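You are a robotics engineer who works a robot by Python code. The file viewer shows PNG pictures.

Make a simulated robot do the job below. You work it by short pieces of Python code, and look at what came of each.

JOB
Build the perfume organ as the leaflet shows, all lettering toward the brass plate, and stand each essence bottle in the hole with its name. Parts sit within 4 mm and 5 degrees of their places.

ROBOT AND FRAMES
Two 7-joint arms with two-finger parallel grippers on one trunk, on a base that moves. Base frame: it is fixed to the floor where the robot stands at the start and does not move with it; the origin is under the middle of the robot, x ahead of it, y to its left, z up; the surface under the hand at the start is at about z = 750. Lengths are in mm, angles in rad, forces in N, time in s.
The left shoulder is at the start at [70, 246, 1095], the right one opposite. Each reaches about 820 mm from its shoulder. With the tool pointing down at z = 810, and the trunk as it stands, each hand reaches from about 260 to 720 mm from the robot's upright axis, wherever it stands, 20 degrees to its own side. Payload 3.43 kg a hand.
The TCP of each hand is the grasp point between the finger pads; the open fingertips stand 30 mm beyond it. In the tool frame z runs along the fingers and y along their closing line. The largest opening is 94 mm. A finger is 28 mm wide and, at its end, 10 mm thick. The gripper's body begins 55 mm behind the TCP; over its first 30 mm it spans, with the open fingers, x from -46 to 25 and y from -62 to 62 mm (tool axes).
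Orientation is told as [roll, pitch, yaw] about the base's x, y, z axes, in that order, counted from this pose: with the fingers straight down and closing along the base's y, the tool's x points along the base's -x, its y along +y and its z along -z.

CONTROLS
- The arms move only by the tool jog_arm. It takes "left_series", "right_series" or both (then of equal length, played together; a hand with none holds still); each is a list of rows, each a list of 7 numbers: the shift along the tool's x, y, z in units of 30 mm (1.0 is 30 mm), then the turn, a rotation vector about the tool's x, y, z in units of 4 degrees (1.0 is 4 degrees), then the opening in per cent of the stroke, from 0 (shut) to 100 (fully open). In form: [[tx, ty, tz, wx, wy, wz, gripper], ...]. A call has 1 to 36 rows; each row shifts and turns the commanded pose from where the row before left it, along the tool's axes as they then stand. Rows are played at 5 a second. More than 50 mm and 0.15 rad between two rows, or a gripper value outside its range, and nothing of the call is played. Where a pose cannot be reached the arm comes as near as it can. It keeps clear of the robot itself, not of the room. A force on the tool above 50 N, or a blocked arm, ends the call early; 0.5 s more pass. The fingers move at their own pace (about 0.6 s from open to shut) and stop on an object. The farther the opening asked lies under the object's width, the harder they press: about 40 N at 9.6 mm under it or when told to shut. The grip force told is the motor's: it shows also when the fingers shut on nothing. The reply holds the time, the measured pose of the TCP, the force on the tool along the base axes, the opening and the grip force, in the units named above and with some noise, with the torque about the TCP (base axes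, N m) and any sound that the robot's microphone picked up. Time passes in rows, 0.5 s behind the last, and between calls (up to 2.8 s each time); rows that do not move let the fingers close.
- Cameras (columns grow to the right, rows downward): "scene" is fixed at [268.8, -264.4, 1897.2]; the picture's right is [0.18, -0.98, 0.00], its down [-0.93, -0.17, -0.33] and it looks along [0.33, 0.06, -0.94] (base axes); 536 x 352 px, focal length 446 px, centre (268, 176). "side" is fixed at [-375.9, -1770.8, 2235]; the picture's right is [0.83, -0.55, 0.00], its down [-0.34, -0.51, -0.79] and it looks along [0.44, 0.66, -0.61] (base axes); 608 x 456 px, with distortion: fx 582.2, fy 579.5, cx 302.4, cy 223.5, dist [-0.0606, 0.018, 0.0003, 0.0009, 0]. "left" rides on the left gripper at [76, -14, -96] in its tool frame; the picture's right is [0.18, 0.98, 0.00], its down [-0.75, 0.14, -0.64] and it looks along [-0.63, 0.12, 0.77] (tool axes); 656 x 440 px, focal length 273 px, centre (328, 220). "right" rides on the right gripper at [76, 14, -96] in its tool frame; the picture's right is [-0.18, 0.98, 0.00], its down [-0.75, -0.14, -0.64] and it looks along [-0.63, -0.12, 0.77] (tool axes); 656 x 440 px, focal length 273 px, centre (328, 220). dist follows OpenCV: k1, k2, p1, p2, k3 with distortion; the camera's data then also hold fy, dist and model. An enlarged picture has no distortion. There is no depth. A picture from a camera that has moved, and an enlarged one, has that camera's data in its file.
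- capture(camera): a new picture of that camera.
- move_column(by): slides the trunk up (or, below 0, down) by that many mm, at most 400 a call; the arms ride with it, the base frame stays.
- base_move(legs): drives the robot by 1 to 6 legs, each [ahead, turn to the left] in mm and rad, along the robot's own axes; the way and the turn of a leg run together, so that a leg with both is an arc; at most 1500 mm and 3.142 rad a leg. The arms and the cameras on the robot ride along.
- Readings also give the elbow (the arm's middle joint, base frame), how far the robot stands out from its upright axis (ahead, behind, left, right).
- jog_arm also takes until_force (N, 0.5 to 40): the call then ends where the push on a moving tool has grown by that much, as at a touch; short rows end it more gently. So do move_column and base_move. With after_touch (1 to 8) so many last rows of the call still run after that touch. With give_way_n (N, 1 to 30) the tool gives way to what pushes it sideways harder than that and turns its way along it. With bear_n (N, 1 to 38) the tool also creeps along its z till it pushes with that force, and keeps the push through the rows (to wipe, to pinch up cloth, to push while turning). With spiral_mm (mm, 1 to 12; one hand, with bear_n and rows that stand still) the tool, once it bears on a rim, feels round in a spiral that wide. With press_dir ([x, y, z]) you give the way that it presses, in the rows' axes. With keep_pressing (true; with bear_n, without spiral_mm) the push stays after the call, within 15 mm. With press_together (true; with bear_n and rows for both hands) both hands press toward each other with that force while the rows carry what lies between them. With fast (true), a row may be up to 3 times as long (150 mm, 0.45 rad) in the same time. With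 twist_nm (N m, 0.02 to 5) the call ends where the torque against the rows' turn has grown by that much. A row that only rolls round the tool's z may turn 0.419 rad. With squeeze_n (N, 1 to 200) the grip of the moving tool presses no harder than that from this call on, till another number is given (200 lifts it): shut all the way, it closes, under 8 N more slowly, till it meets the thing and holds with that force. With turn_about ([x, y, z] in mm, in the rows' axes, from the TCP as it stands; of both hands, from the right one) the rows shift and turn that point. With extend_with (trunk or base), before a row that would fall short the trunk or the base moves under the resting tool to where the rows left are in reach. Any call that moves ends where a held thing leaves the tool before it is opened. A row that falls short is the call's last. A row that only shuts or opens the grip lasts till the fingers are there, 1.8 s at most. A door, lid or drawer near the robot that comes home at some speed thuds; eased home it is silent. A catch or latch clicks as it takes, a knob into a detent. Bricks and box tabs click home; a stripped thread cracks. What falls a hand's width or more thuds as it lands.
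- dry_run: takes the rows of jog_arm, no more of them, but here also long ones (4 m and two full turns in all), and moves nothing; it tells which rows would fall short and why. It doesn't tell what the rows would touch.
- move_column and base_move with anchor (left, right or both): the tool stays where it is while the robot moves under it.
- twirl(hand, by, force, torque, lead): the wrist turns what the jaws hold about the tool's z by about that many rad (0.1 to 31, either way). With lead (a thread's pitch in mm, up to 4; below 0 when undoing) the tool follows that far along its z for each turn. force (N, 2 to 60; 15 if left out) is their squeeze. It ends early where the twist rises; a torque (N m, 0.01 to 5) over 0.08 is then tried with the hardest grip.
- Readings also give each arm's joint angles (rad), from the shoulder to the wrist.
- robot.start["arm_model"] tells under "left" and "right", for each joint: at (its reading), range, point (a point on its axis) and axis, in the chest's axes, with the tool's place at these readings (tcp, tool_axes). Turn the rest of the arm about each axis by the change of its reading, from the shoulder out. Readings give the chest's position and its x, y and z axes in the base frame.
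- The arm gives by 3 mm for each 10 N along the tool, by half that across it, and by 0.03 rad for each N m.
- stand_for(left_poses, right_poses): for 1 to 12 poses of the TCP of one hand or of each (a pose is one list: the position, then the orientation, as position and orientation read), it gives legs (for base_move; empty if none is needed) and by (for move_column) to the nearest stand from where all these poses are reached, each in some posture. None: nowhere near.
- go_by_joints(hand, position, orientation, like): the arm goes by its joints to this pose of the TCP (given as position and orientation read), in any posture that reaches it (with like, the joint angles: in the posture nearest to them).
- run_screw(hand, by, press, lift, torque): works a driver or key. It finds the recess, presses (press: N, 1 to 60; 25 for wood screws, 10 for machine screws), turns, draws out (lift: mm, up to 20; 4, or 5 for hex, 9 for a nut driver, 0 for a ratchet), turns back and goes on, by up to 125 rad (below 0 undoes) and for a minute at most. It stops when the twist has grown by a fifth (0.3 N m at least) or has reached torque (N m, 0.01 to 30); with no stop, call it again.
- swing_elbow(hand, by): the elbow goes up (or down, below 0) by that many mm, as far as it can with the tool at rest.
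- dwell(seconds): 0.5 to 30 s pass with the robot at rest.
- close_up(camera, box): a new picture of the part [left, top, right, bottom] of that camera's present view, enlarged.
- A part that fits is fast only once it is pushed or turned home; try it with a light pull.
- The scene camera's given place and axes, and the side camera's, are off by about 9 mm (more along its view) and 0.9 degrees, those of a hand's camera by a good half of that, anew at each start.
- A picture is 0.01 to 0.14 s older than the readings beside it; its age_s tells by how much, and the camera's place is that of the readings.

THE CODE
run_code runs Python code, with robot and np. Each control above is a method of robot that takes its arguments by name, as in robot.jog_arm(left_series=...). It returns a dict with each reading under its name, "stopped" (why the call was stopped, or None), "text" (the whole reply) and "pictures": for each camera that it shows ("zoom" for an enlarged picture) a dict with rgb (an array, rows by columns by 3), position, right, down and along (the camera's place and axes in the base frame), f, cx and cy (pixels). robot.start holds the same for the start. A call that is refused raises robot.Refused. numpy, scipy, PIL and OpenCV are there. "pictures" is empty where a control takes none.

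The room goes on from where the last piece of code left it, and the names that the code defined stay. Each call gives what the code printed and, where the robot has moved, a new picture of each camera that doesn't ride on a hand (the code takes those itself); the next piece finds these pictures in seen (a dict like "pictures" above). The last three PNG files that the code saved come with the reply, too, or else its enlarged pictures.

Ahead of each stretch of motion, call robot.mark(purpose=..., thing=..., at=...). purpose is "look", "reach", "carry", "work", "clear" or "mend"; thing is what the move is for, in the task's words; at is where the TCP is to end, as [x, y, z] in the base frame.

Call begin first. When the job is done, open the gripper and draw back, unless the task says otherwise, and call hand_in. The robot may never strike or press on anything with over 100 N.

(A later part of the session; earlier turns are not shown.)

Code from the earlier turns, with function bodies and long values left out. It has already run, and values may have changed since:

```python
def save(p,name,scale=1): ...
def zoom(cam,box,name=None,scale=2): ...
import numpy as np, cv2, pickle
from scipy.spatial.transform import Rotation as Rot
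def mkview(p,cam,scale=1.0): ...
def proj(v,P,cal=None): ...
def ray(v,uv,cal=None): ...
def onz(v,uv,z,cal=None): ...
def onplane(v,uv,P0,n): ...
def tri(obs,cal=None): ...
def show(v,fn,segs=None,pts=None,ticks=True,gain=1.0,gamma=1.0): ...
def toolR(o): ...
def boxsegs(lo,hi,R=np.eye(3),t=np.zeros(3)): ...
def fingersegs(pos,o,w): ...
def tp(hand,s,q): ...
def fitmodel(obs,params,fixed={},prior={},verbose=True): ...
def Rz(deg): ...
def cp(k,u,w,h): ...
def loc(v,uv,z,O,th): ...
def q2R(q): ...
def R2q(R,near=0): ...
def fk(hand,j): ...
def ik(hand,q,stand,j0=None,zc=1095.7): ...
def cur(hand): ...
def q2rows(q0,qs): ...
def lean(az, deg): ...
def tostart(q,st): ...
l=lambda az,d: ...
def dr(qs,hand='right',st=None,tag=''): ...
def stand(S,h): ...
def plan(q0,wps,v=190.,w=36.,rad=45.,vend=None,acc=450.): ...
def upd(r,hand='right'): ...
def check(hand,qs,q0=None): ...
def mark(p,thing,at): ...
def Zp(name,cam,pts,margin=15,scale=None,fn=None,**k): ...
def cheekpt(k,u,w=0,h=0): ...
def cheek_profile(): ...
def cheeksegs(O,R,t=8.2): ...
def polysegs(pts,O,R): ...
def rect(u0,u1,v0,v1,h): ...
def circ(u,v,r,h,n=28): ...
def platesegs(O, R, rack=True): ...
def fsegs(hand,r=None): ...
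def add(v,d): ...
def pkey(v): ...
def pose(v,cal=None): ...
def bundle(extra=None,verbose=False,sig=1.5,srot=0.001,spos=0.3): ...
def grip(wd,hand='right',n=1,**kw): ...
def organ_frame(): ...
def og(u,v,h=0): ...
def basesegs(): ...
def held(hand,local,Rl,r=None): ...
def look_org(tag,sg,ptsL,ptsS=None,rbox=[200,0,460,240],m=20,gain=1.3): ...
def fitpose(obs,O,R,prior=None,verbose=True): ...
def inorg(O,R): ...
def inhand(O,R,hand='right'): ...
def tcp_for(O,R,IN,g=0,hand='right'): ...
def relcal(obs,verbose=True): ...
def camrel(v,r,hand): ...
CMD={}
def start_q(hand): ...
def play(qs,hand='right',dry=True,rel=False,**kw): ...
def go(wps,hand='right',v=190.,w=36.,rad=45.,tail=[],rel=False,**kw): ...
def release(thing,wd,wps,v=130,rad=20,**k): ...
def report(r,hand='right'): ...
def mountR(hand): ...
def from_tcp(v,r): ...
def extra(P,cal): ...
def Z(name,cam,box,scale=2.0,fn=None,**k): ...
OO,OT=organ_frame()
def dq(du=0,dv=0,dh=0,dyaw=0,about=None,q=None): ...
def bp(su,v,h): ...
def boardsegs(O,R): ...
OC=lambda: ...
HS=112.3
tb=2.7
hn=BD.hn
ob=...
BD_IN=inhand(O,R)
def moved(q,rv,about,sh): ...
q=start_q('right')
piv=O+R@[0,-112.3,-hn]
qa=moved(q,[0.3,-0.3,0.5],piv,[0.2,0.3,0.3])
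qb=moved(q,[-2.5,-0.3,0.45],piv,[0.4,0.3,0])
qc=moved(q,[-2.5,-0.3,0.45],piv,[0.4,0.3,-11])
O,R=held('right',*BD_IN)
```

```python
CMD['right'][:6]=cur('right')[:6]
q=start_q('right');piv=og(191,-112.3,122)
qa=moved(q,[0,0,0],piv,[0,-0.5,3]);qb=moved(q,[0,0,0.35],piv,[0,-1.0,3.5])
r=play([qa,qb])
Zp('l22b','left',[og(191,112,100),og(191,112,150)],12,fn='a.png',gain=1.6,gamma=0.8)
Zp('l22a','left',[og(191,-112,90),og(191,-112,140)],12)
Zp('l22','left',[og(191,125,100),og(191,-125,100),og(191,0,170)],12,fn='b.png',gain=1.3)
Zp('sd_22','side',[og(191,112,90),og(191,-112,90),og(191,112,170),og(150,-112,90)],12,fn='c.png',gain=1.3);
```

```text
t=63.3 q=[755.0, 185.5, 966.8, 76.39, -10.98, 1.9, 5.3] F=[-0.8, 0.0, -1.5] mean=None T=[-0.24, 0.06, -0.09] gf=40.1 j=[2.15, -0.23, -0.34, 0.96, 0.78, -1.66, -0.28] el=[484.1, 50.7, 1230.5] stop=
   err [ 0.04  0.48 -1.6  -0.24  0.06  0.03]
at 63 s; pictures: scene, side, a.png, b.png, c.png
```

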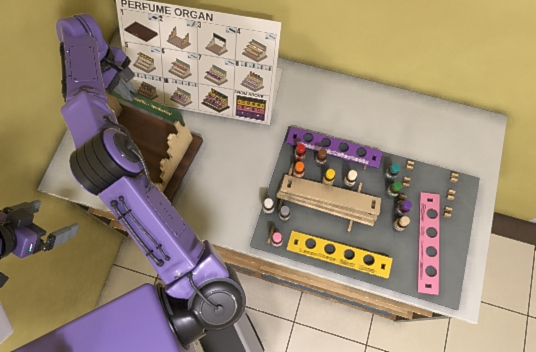

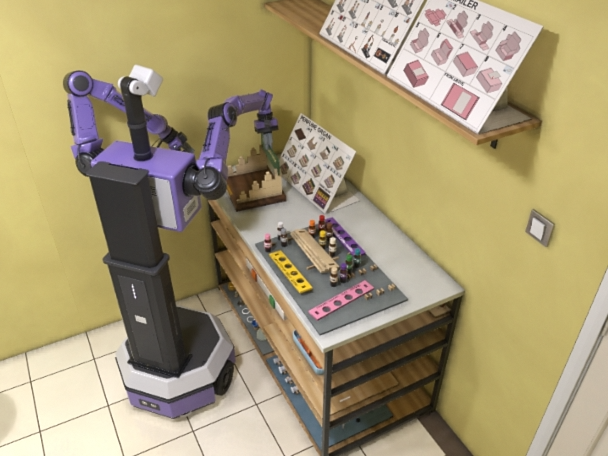

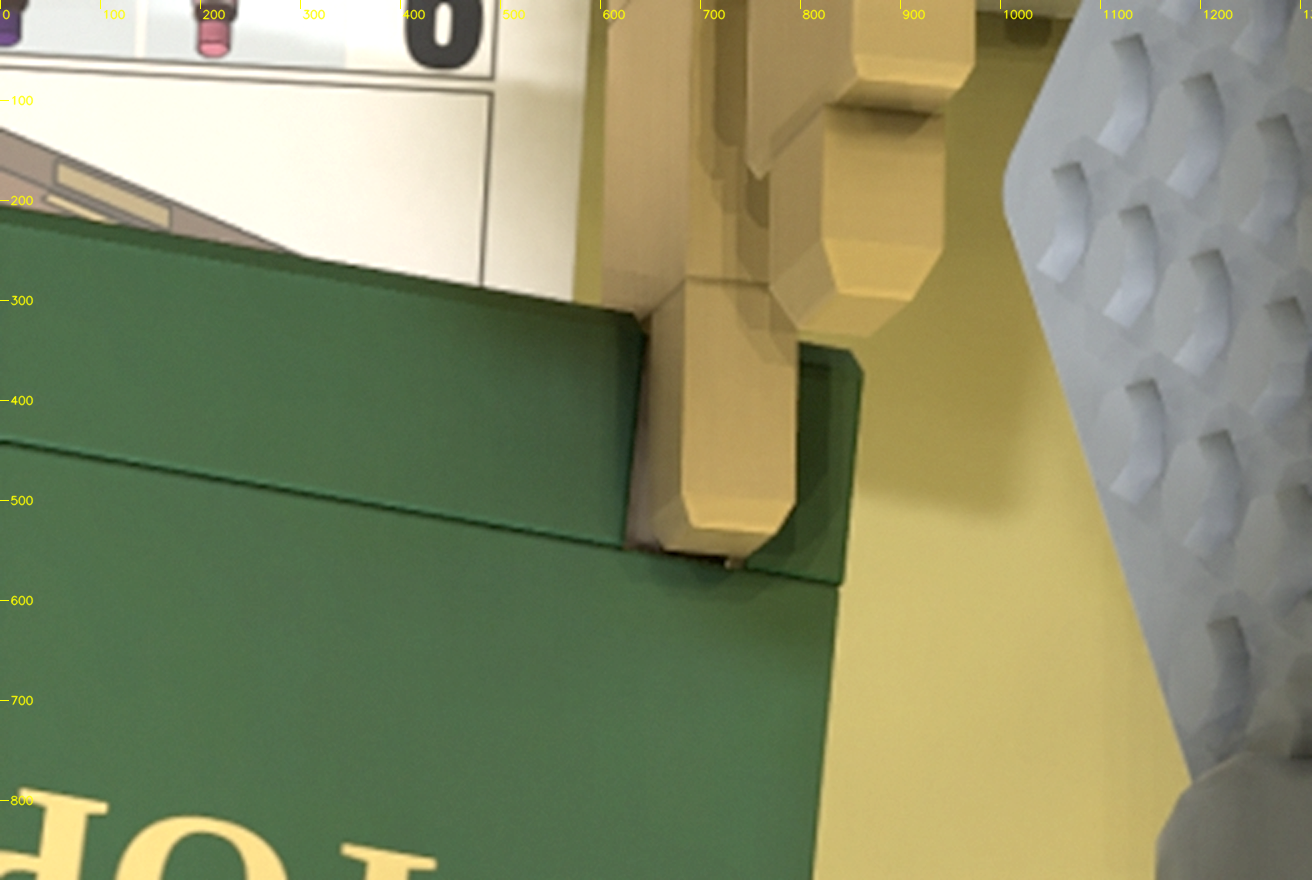

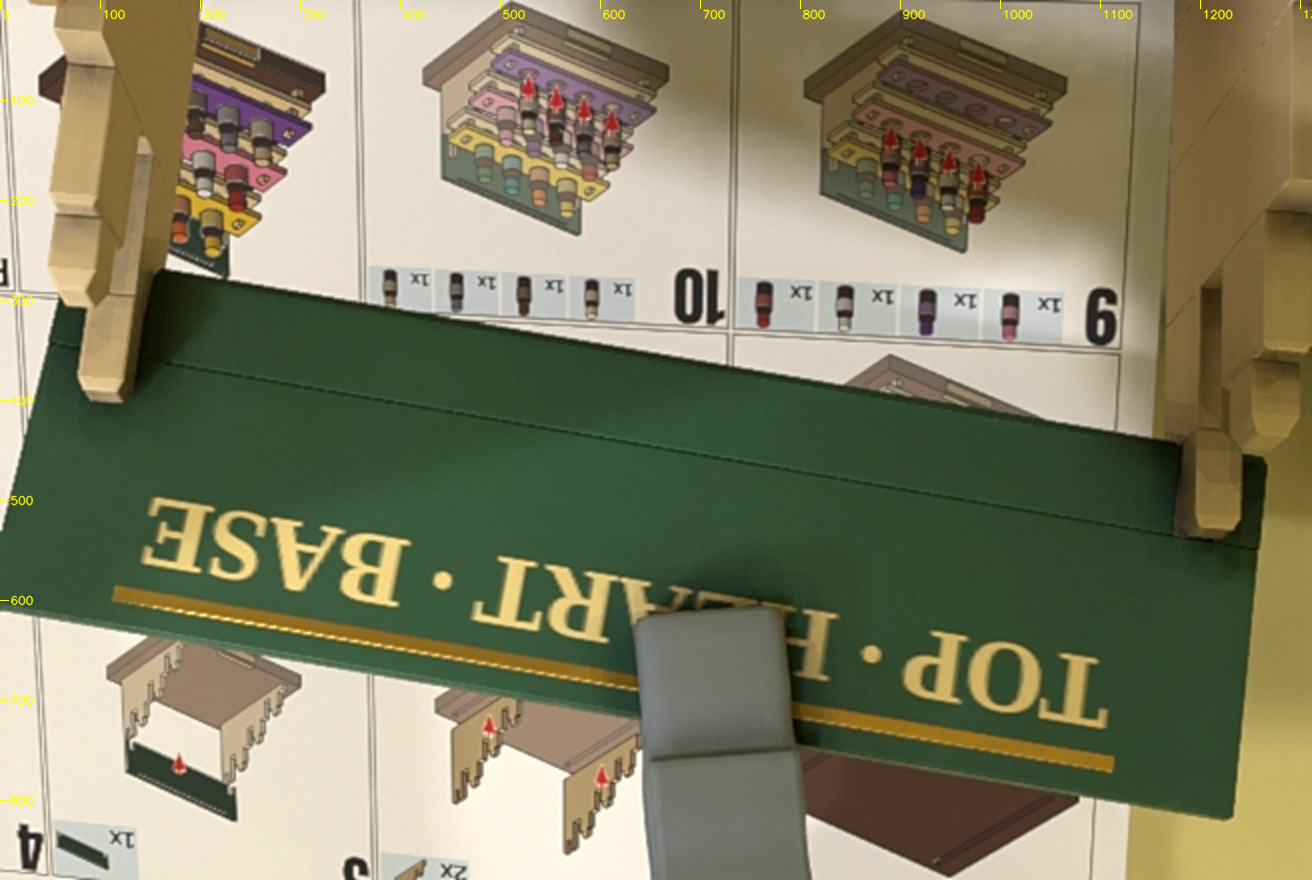

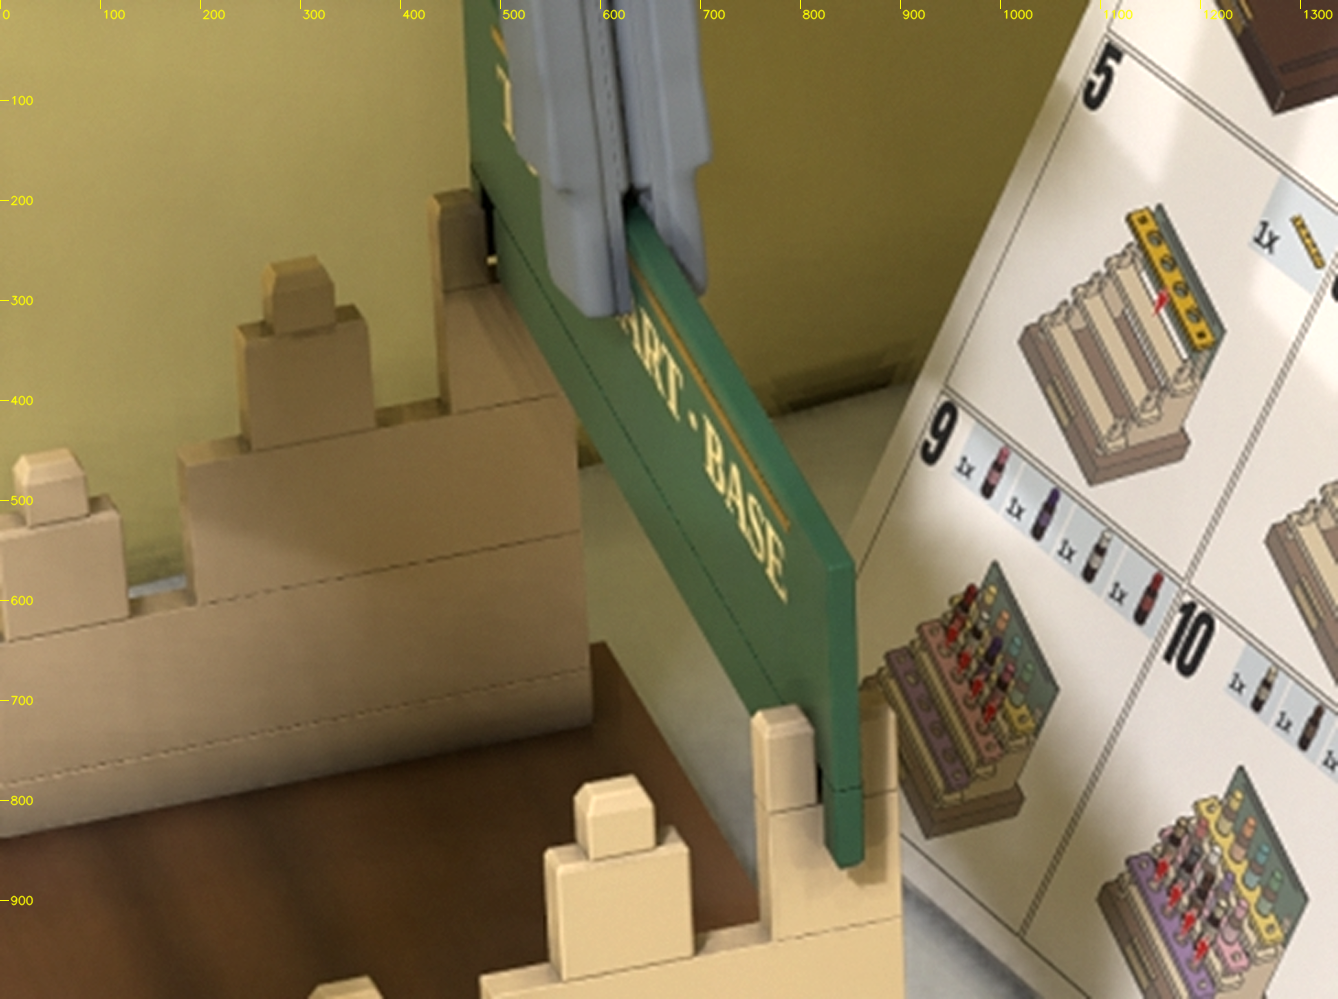

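```python
q=start_q('right');piv=og(191,112.3,123)
qa=moved(q,[-1.2,0,0],piv,[0,0,-0.6]);qb=moved(q,[-2.3,0,0],piv,[0,0,-0.8])
r=play([qa,qb,qb])
Zp('l23b','left',[og(191,112,100),og(191,112,150)],12,fn='a.png',gain=1.6,gamma=0.8)
Zp('l23','left',[og(191,125,100),og(191,-125,100),og(191,0,170)],12,fn='b.png',gain=1.3)
Zp('sd_23','side',[og(191,112,90),og(191,-112,90),og(191,112,170),og(150,-112,90)],12,fn='c.png',gain=1.3);
```

```text
t=64.1 q=[755.7, 188.4, 970.6, 76.4, -12.54, 2.28, 5.3] F=[0.4, -0.5, -1.3] mean=None T=[0.05, 0.04, -0.08] gf=40.2 j=[2.12, -0.22, -0.34, 0.9, 0.79, -1.74, -0.22] el=[488.4, 48.9, 1219.6] stop=
   err [ 0.05  0.58 -0.58 -0.24  0.74 -0.14]
at 64 s; pictures: scene, side, a.png, b.png, c.png
```

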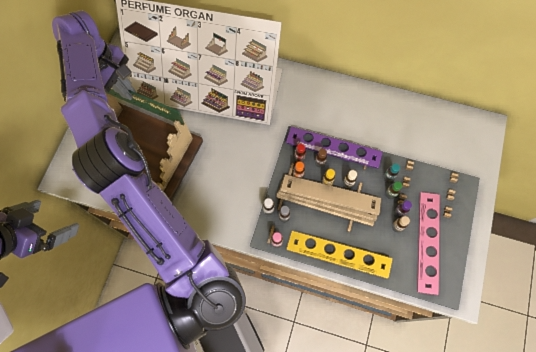

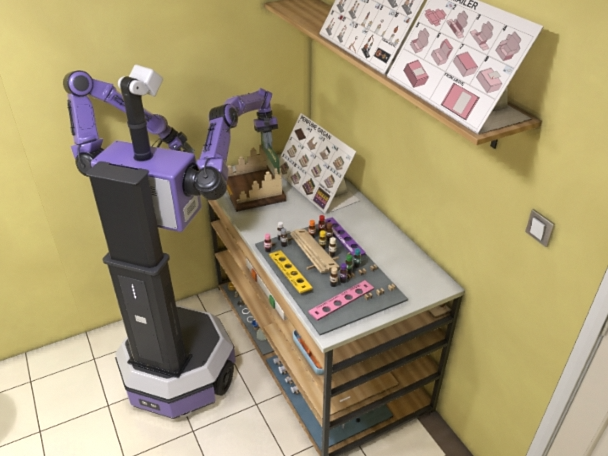

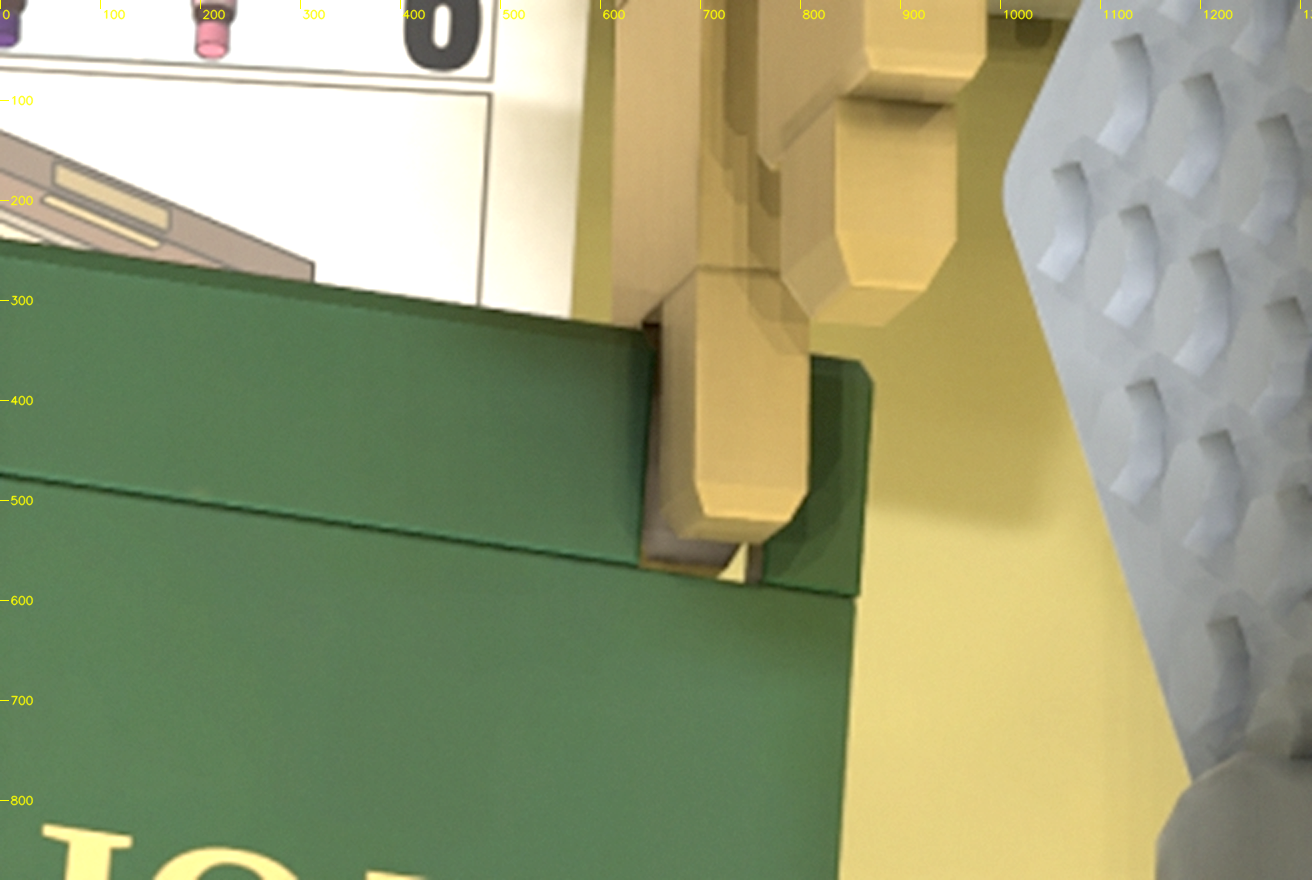

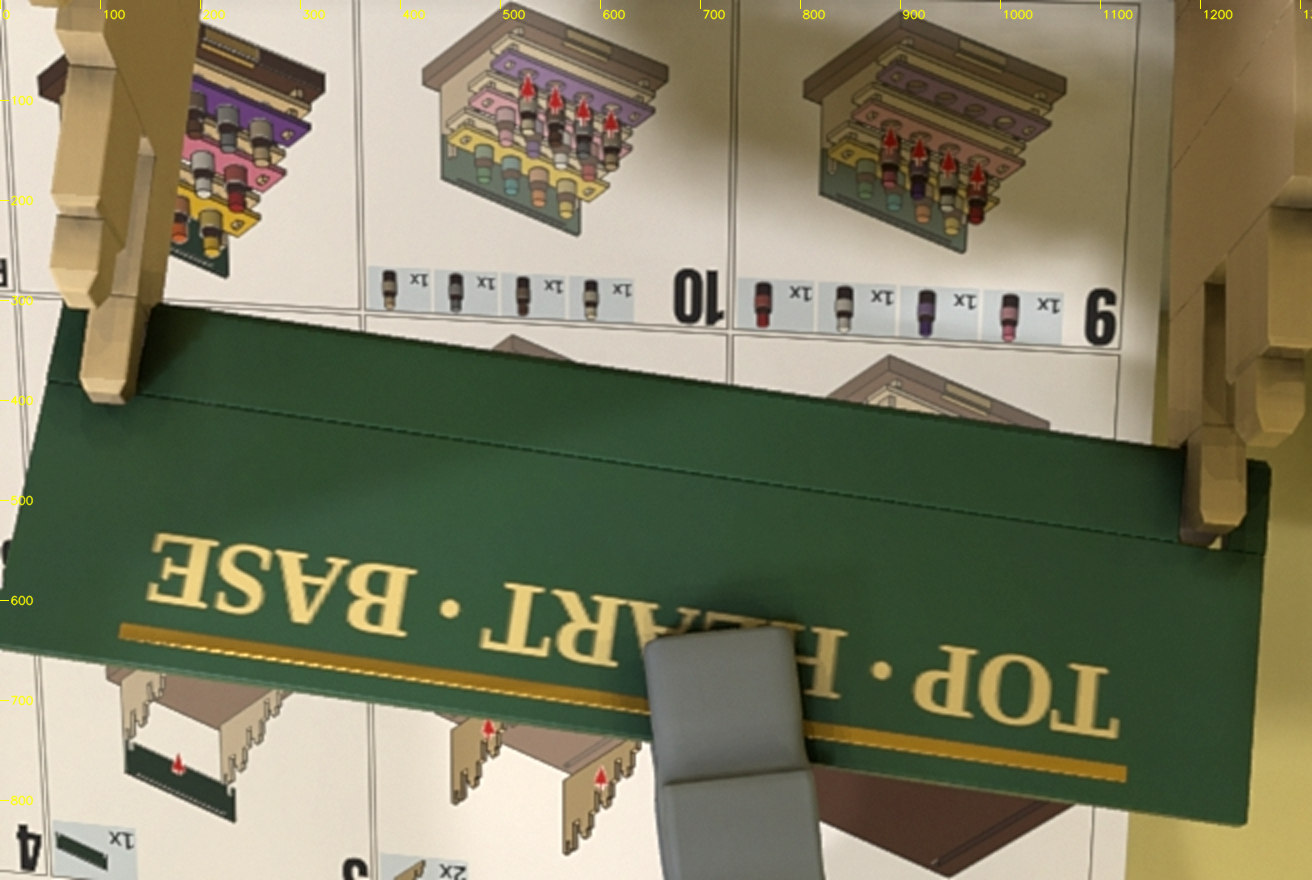

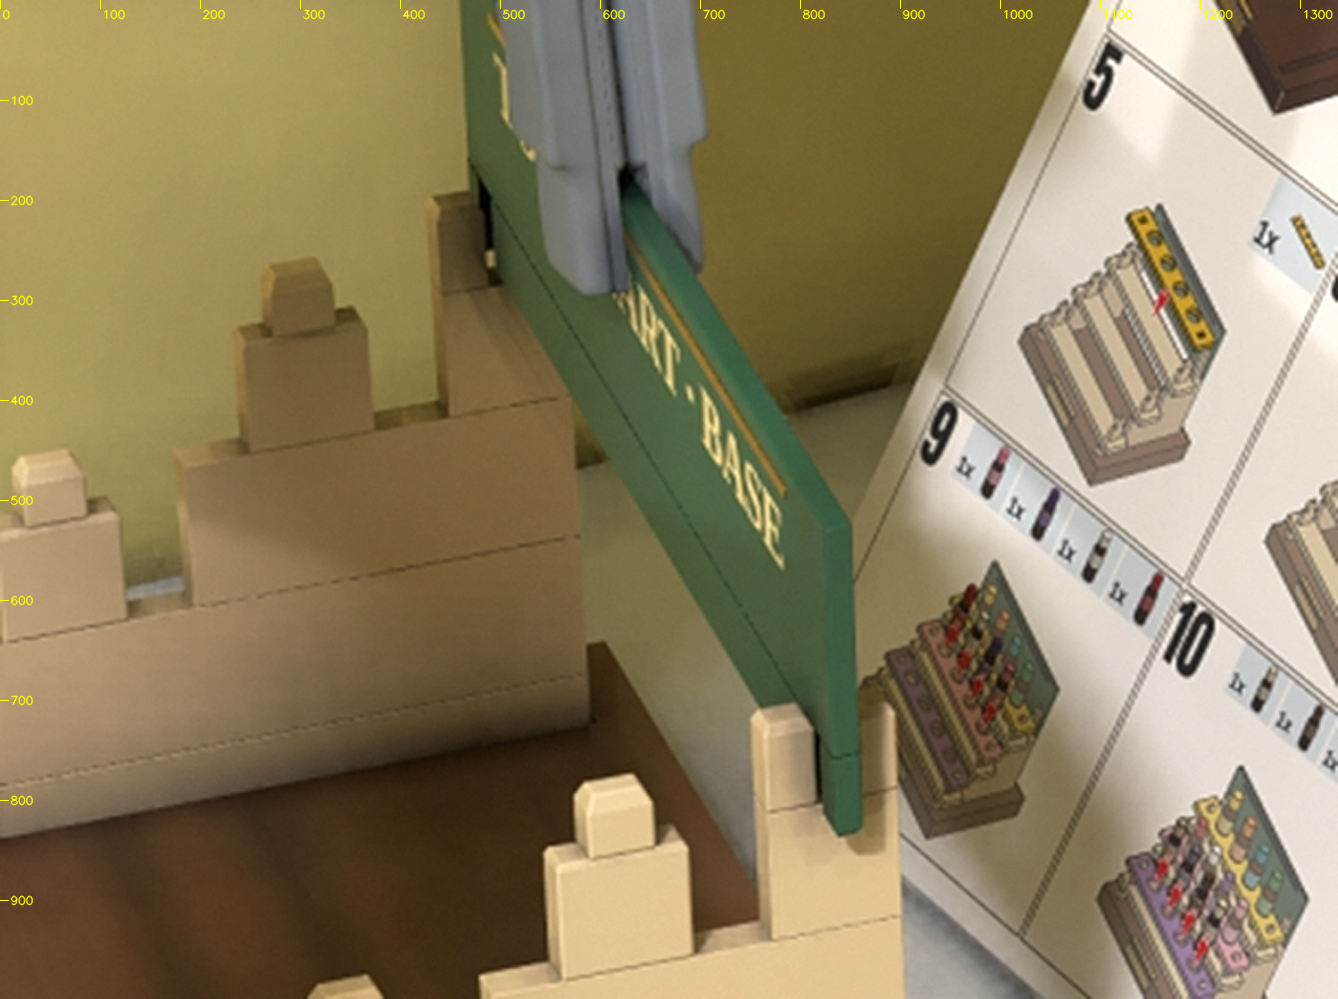

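```python
q=start_q('right')
qa=moved(q,[-0.4,0,0.15],og(191,0,125),[-1.8,-0.8,0.3])
r=play([qa,qa])
Zp('sd_24a','side',[og(191,112,120)],32,fn='a.png',gain=1.6,gamma=0.8)
Zp('sc_24','scene',[og(191,-112,110),og(191,-125,180)],25,fn='b.png',gain=1.4,gamma=0.85)
Zp('l24','left',[og(191,125,100),og(191,-125,100),og(191,0,170)],12,fn='c.png',gain=1.3);
```

```text
t=64.7 q=[754.4, 187.7, 969.6, 76.64, -13.23, 2.33, 5.3] F=[0.3, -0.2, -0.2] mean=None T=[0.04, -0.08, -0.04] gf=40.4 j=[2.12, -0.23, -0.34, 0.89, 0.78, -1.75, -0.22] el=[485.9, 48.8, 1222.3] stop=
   err [ 0.64 -0.27 -1.71 -0.15  0.44 -0.15]
at 65 s; pictures: scene, side, a.png, b.png, c.png
```

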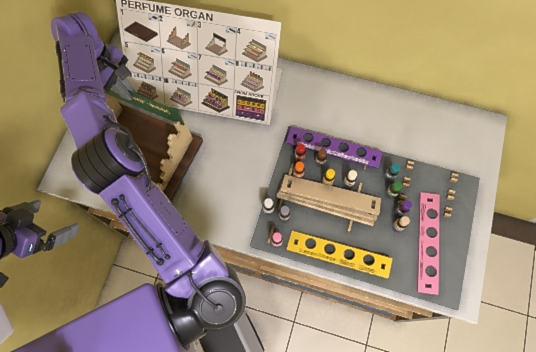

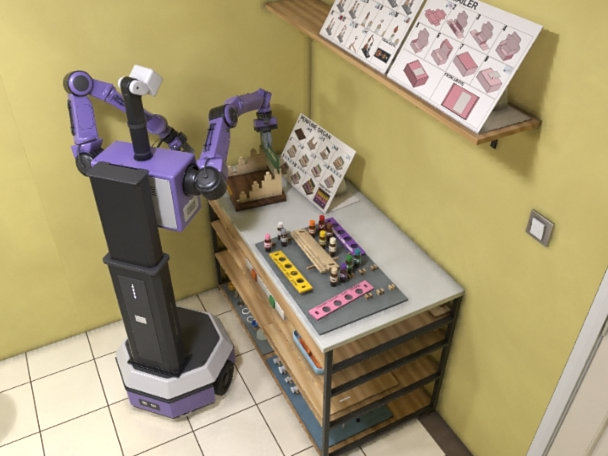

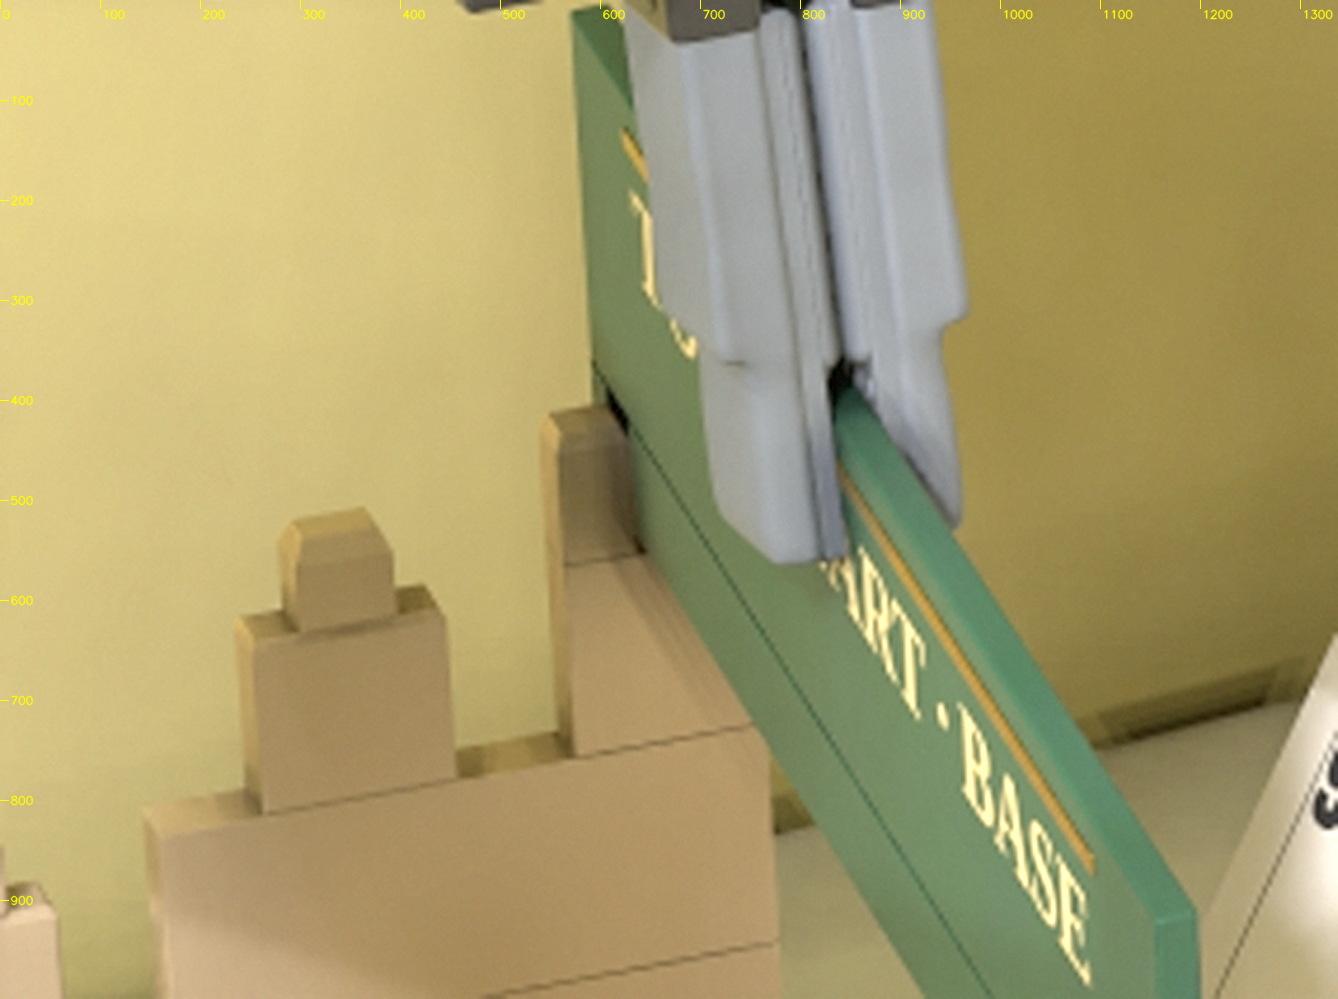

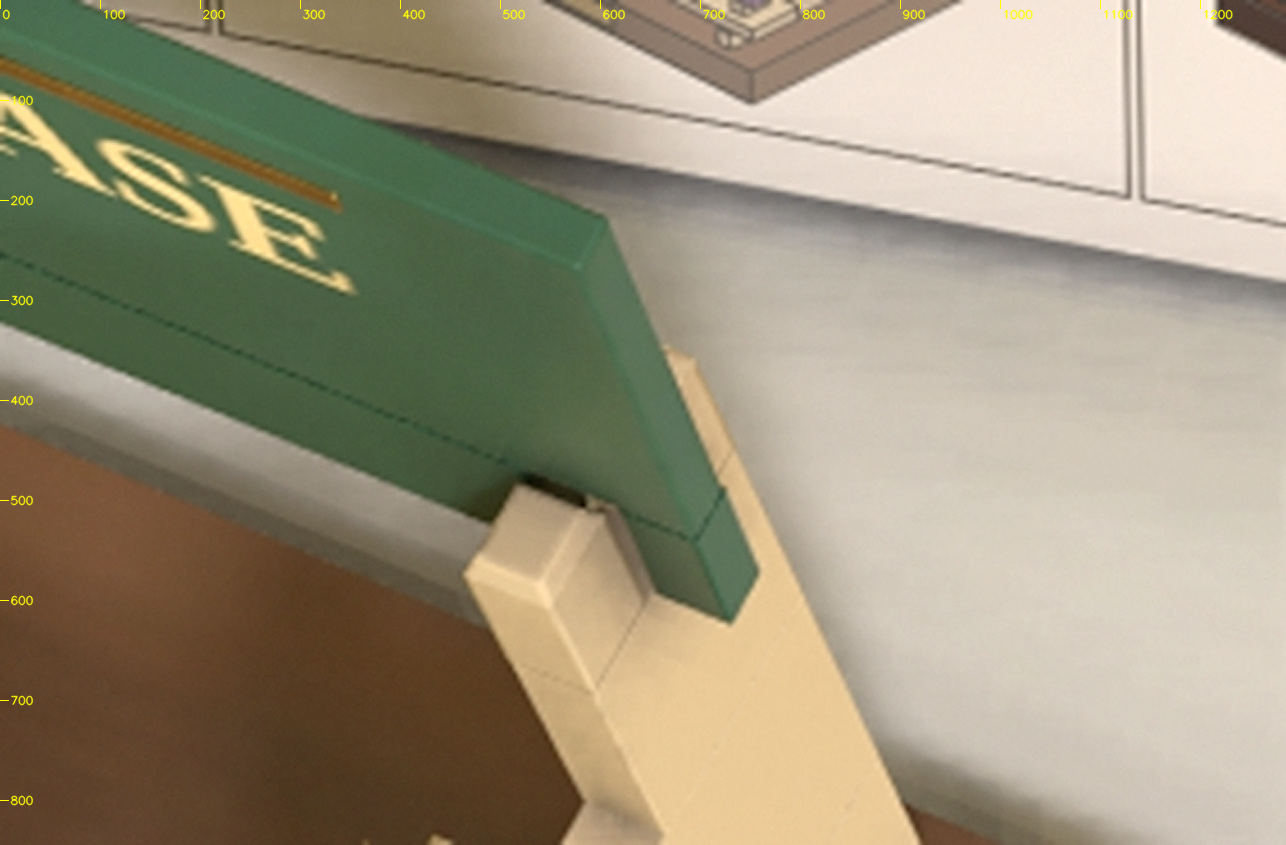

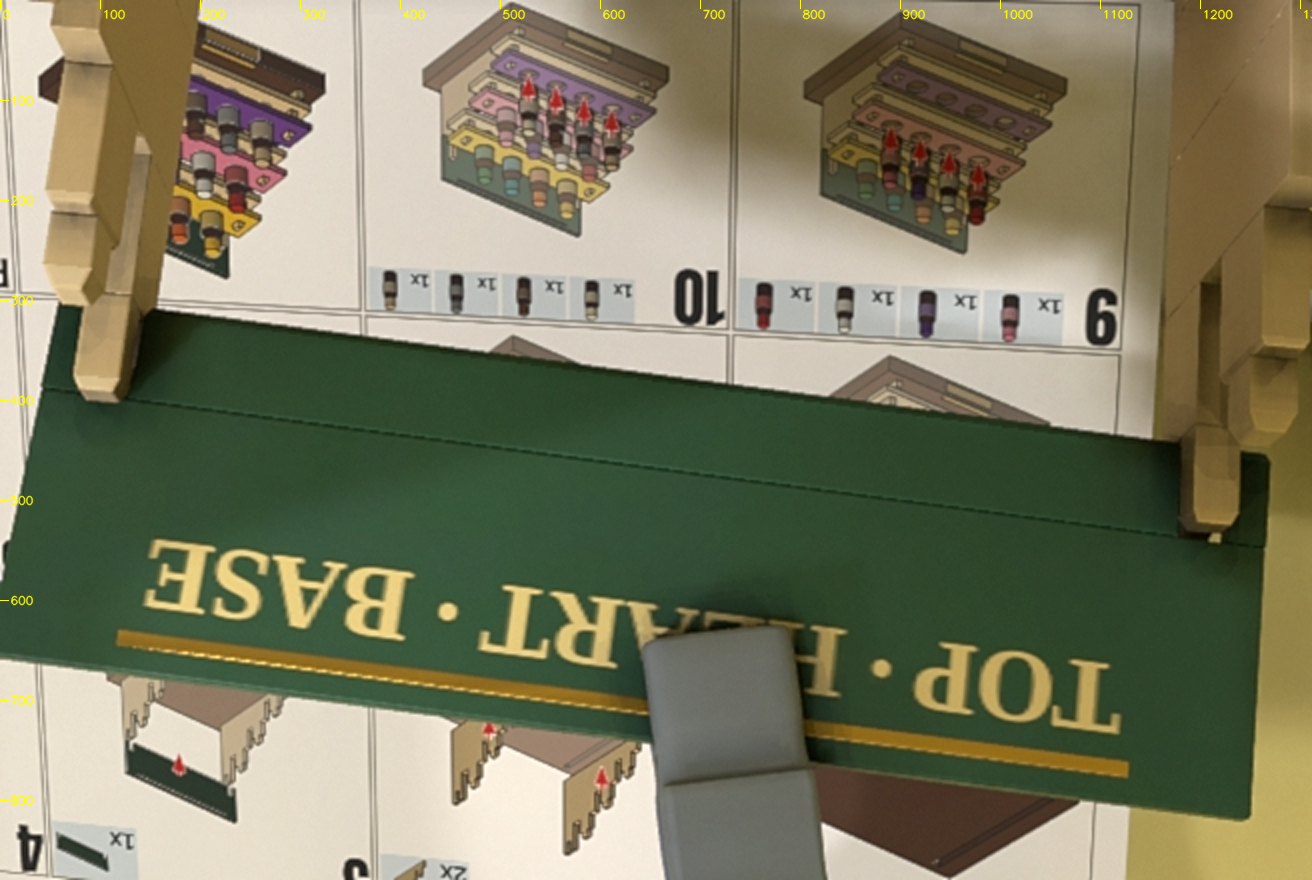

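```python
q=start_q('right')
mark('carry','back board',dq(0.4,0,-21))
qa=dq(0.45,0,-1);qb=dq(0.45,0,-23)
r=play([qa]+plan(qa,[qb],v=18),until_force=8)
Zp('l25','left',[og(191,125,100),og(191,-125,100),og(191,0,170)],12,fn='a.png',gain=1.3)
Zp('sd_25','side',[og(191,112,90),og(191,-112,90),og(191,112,170),og(150,-112,90)],12,fn='b.png',gain=1.3,segs=boardsegs(og(191,0,HS+hn),Rz(OT)));
```

```text
t=66.6 q=[754.1, 190.2, 950.6, 76.64, -13.94, 2.56, 5.3] F=[0.5, -0.3, 5.6] mean=None T=[-0.33, 0.04, -0.15] gf=39.4 j=[2.08, -0.23, -0.34, 0.88, 0.77, -1.72, -0.22] el=[491.7, 54.1, 1209.5] stop=
   err [-0.1   2.34  2.29 -0.16 -0.27  0.08]
at 67 s; pictures: scene, side, a.png, b.png
```

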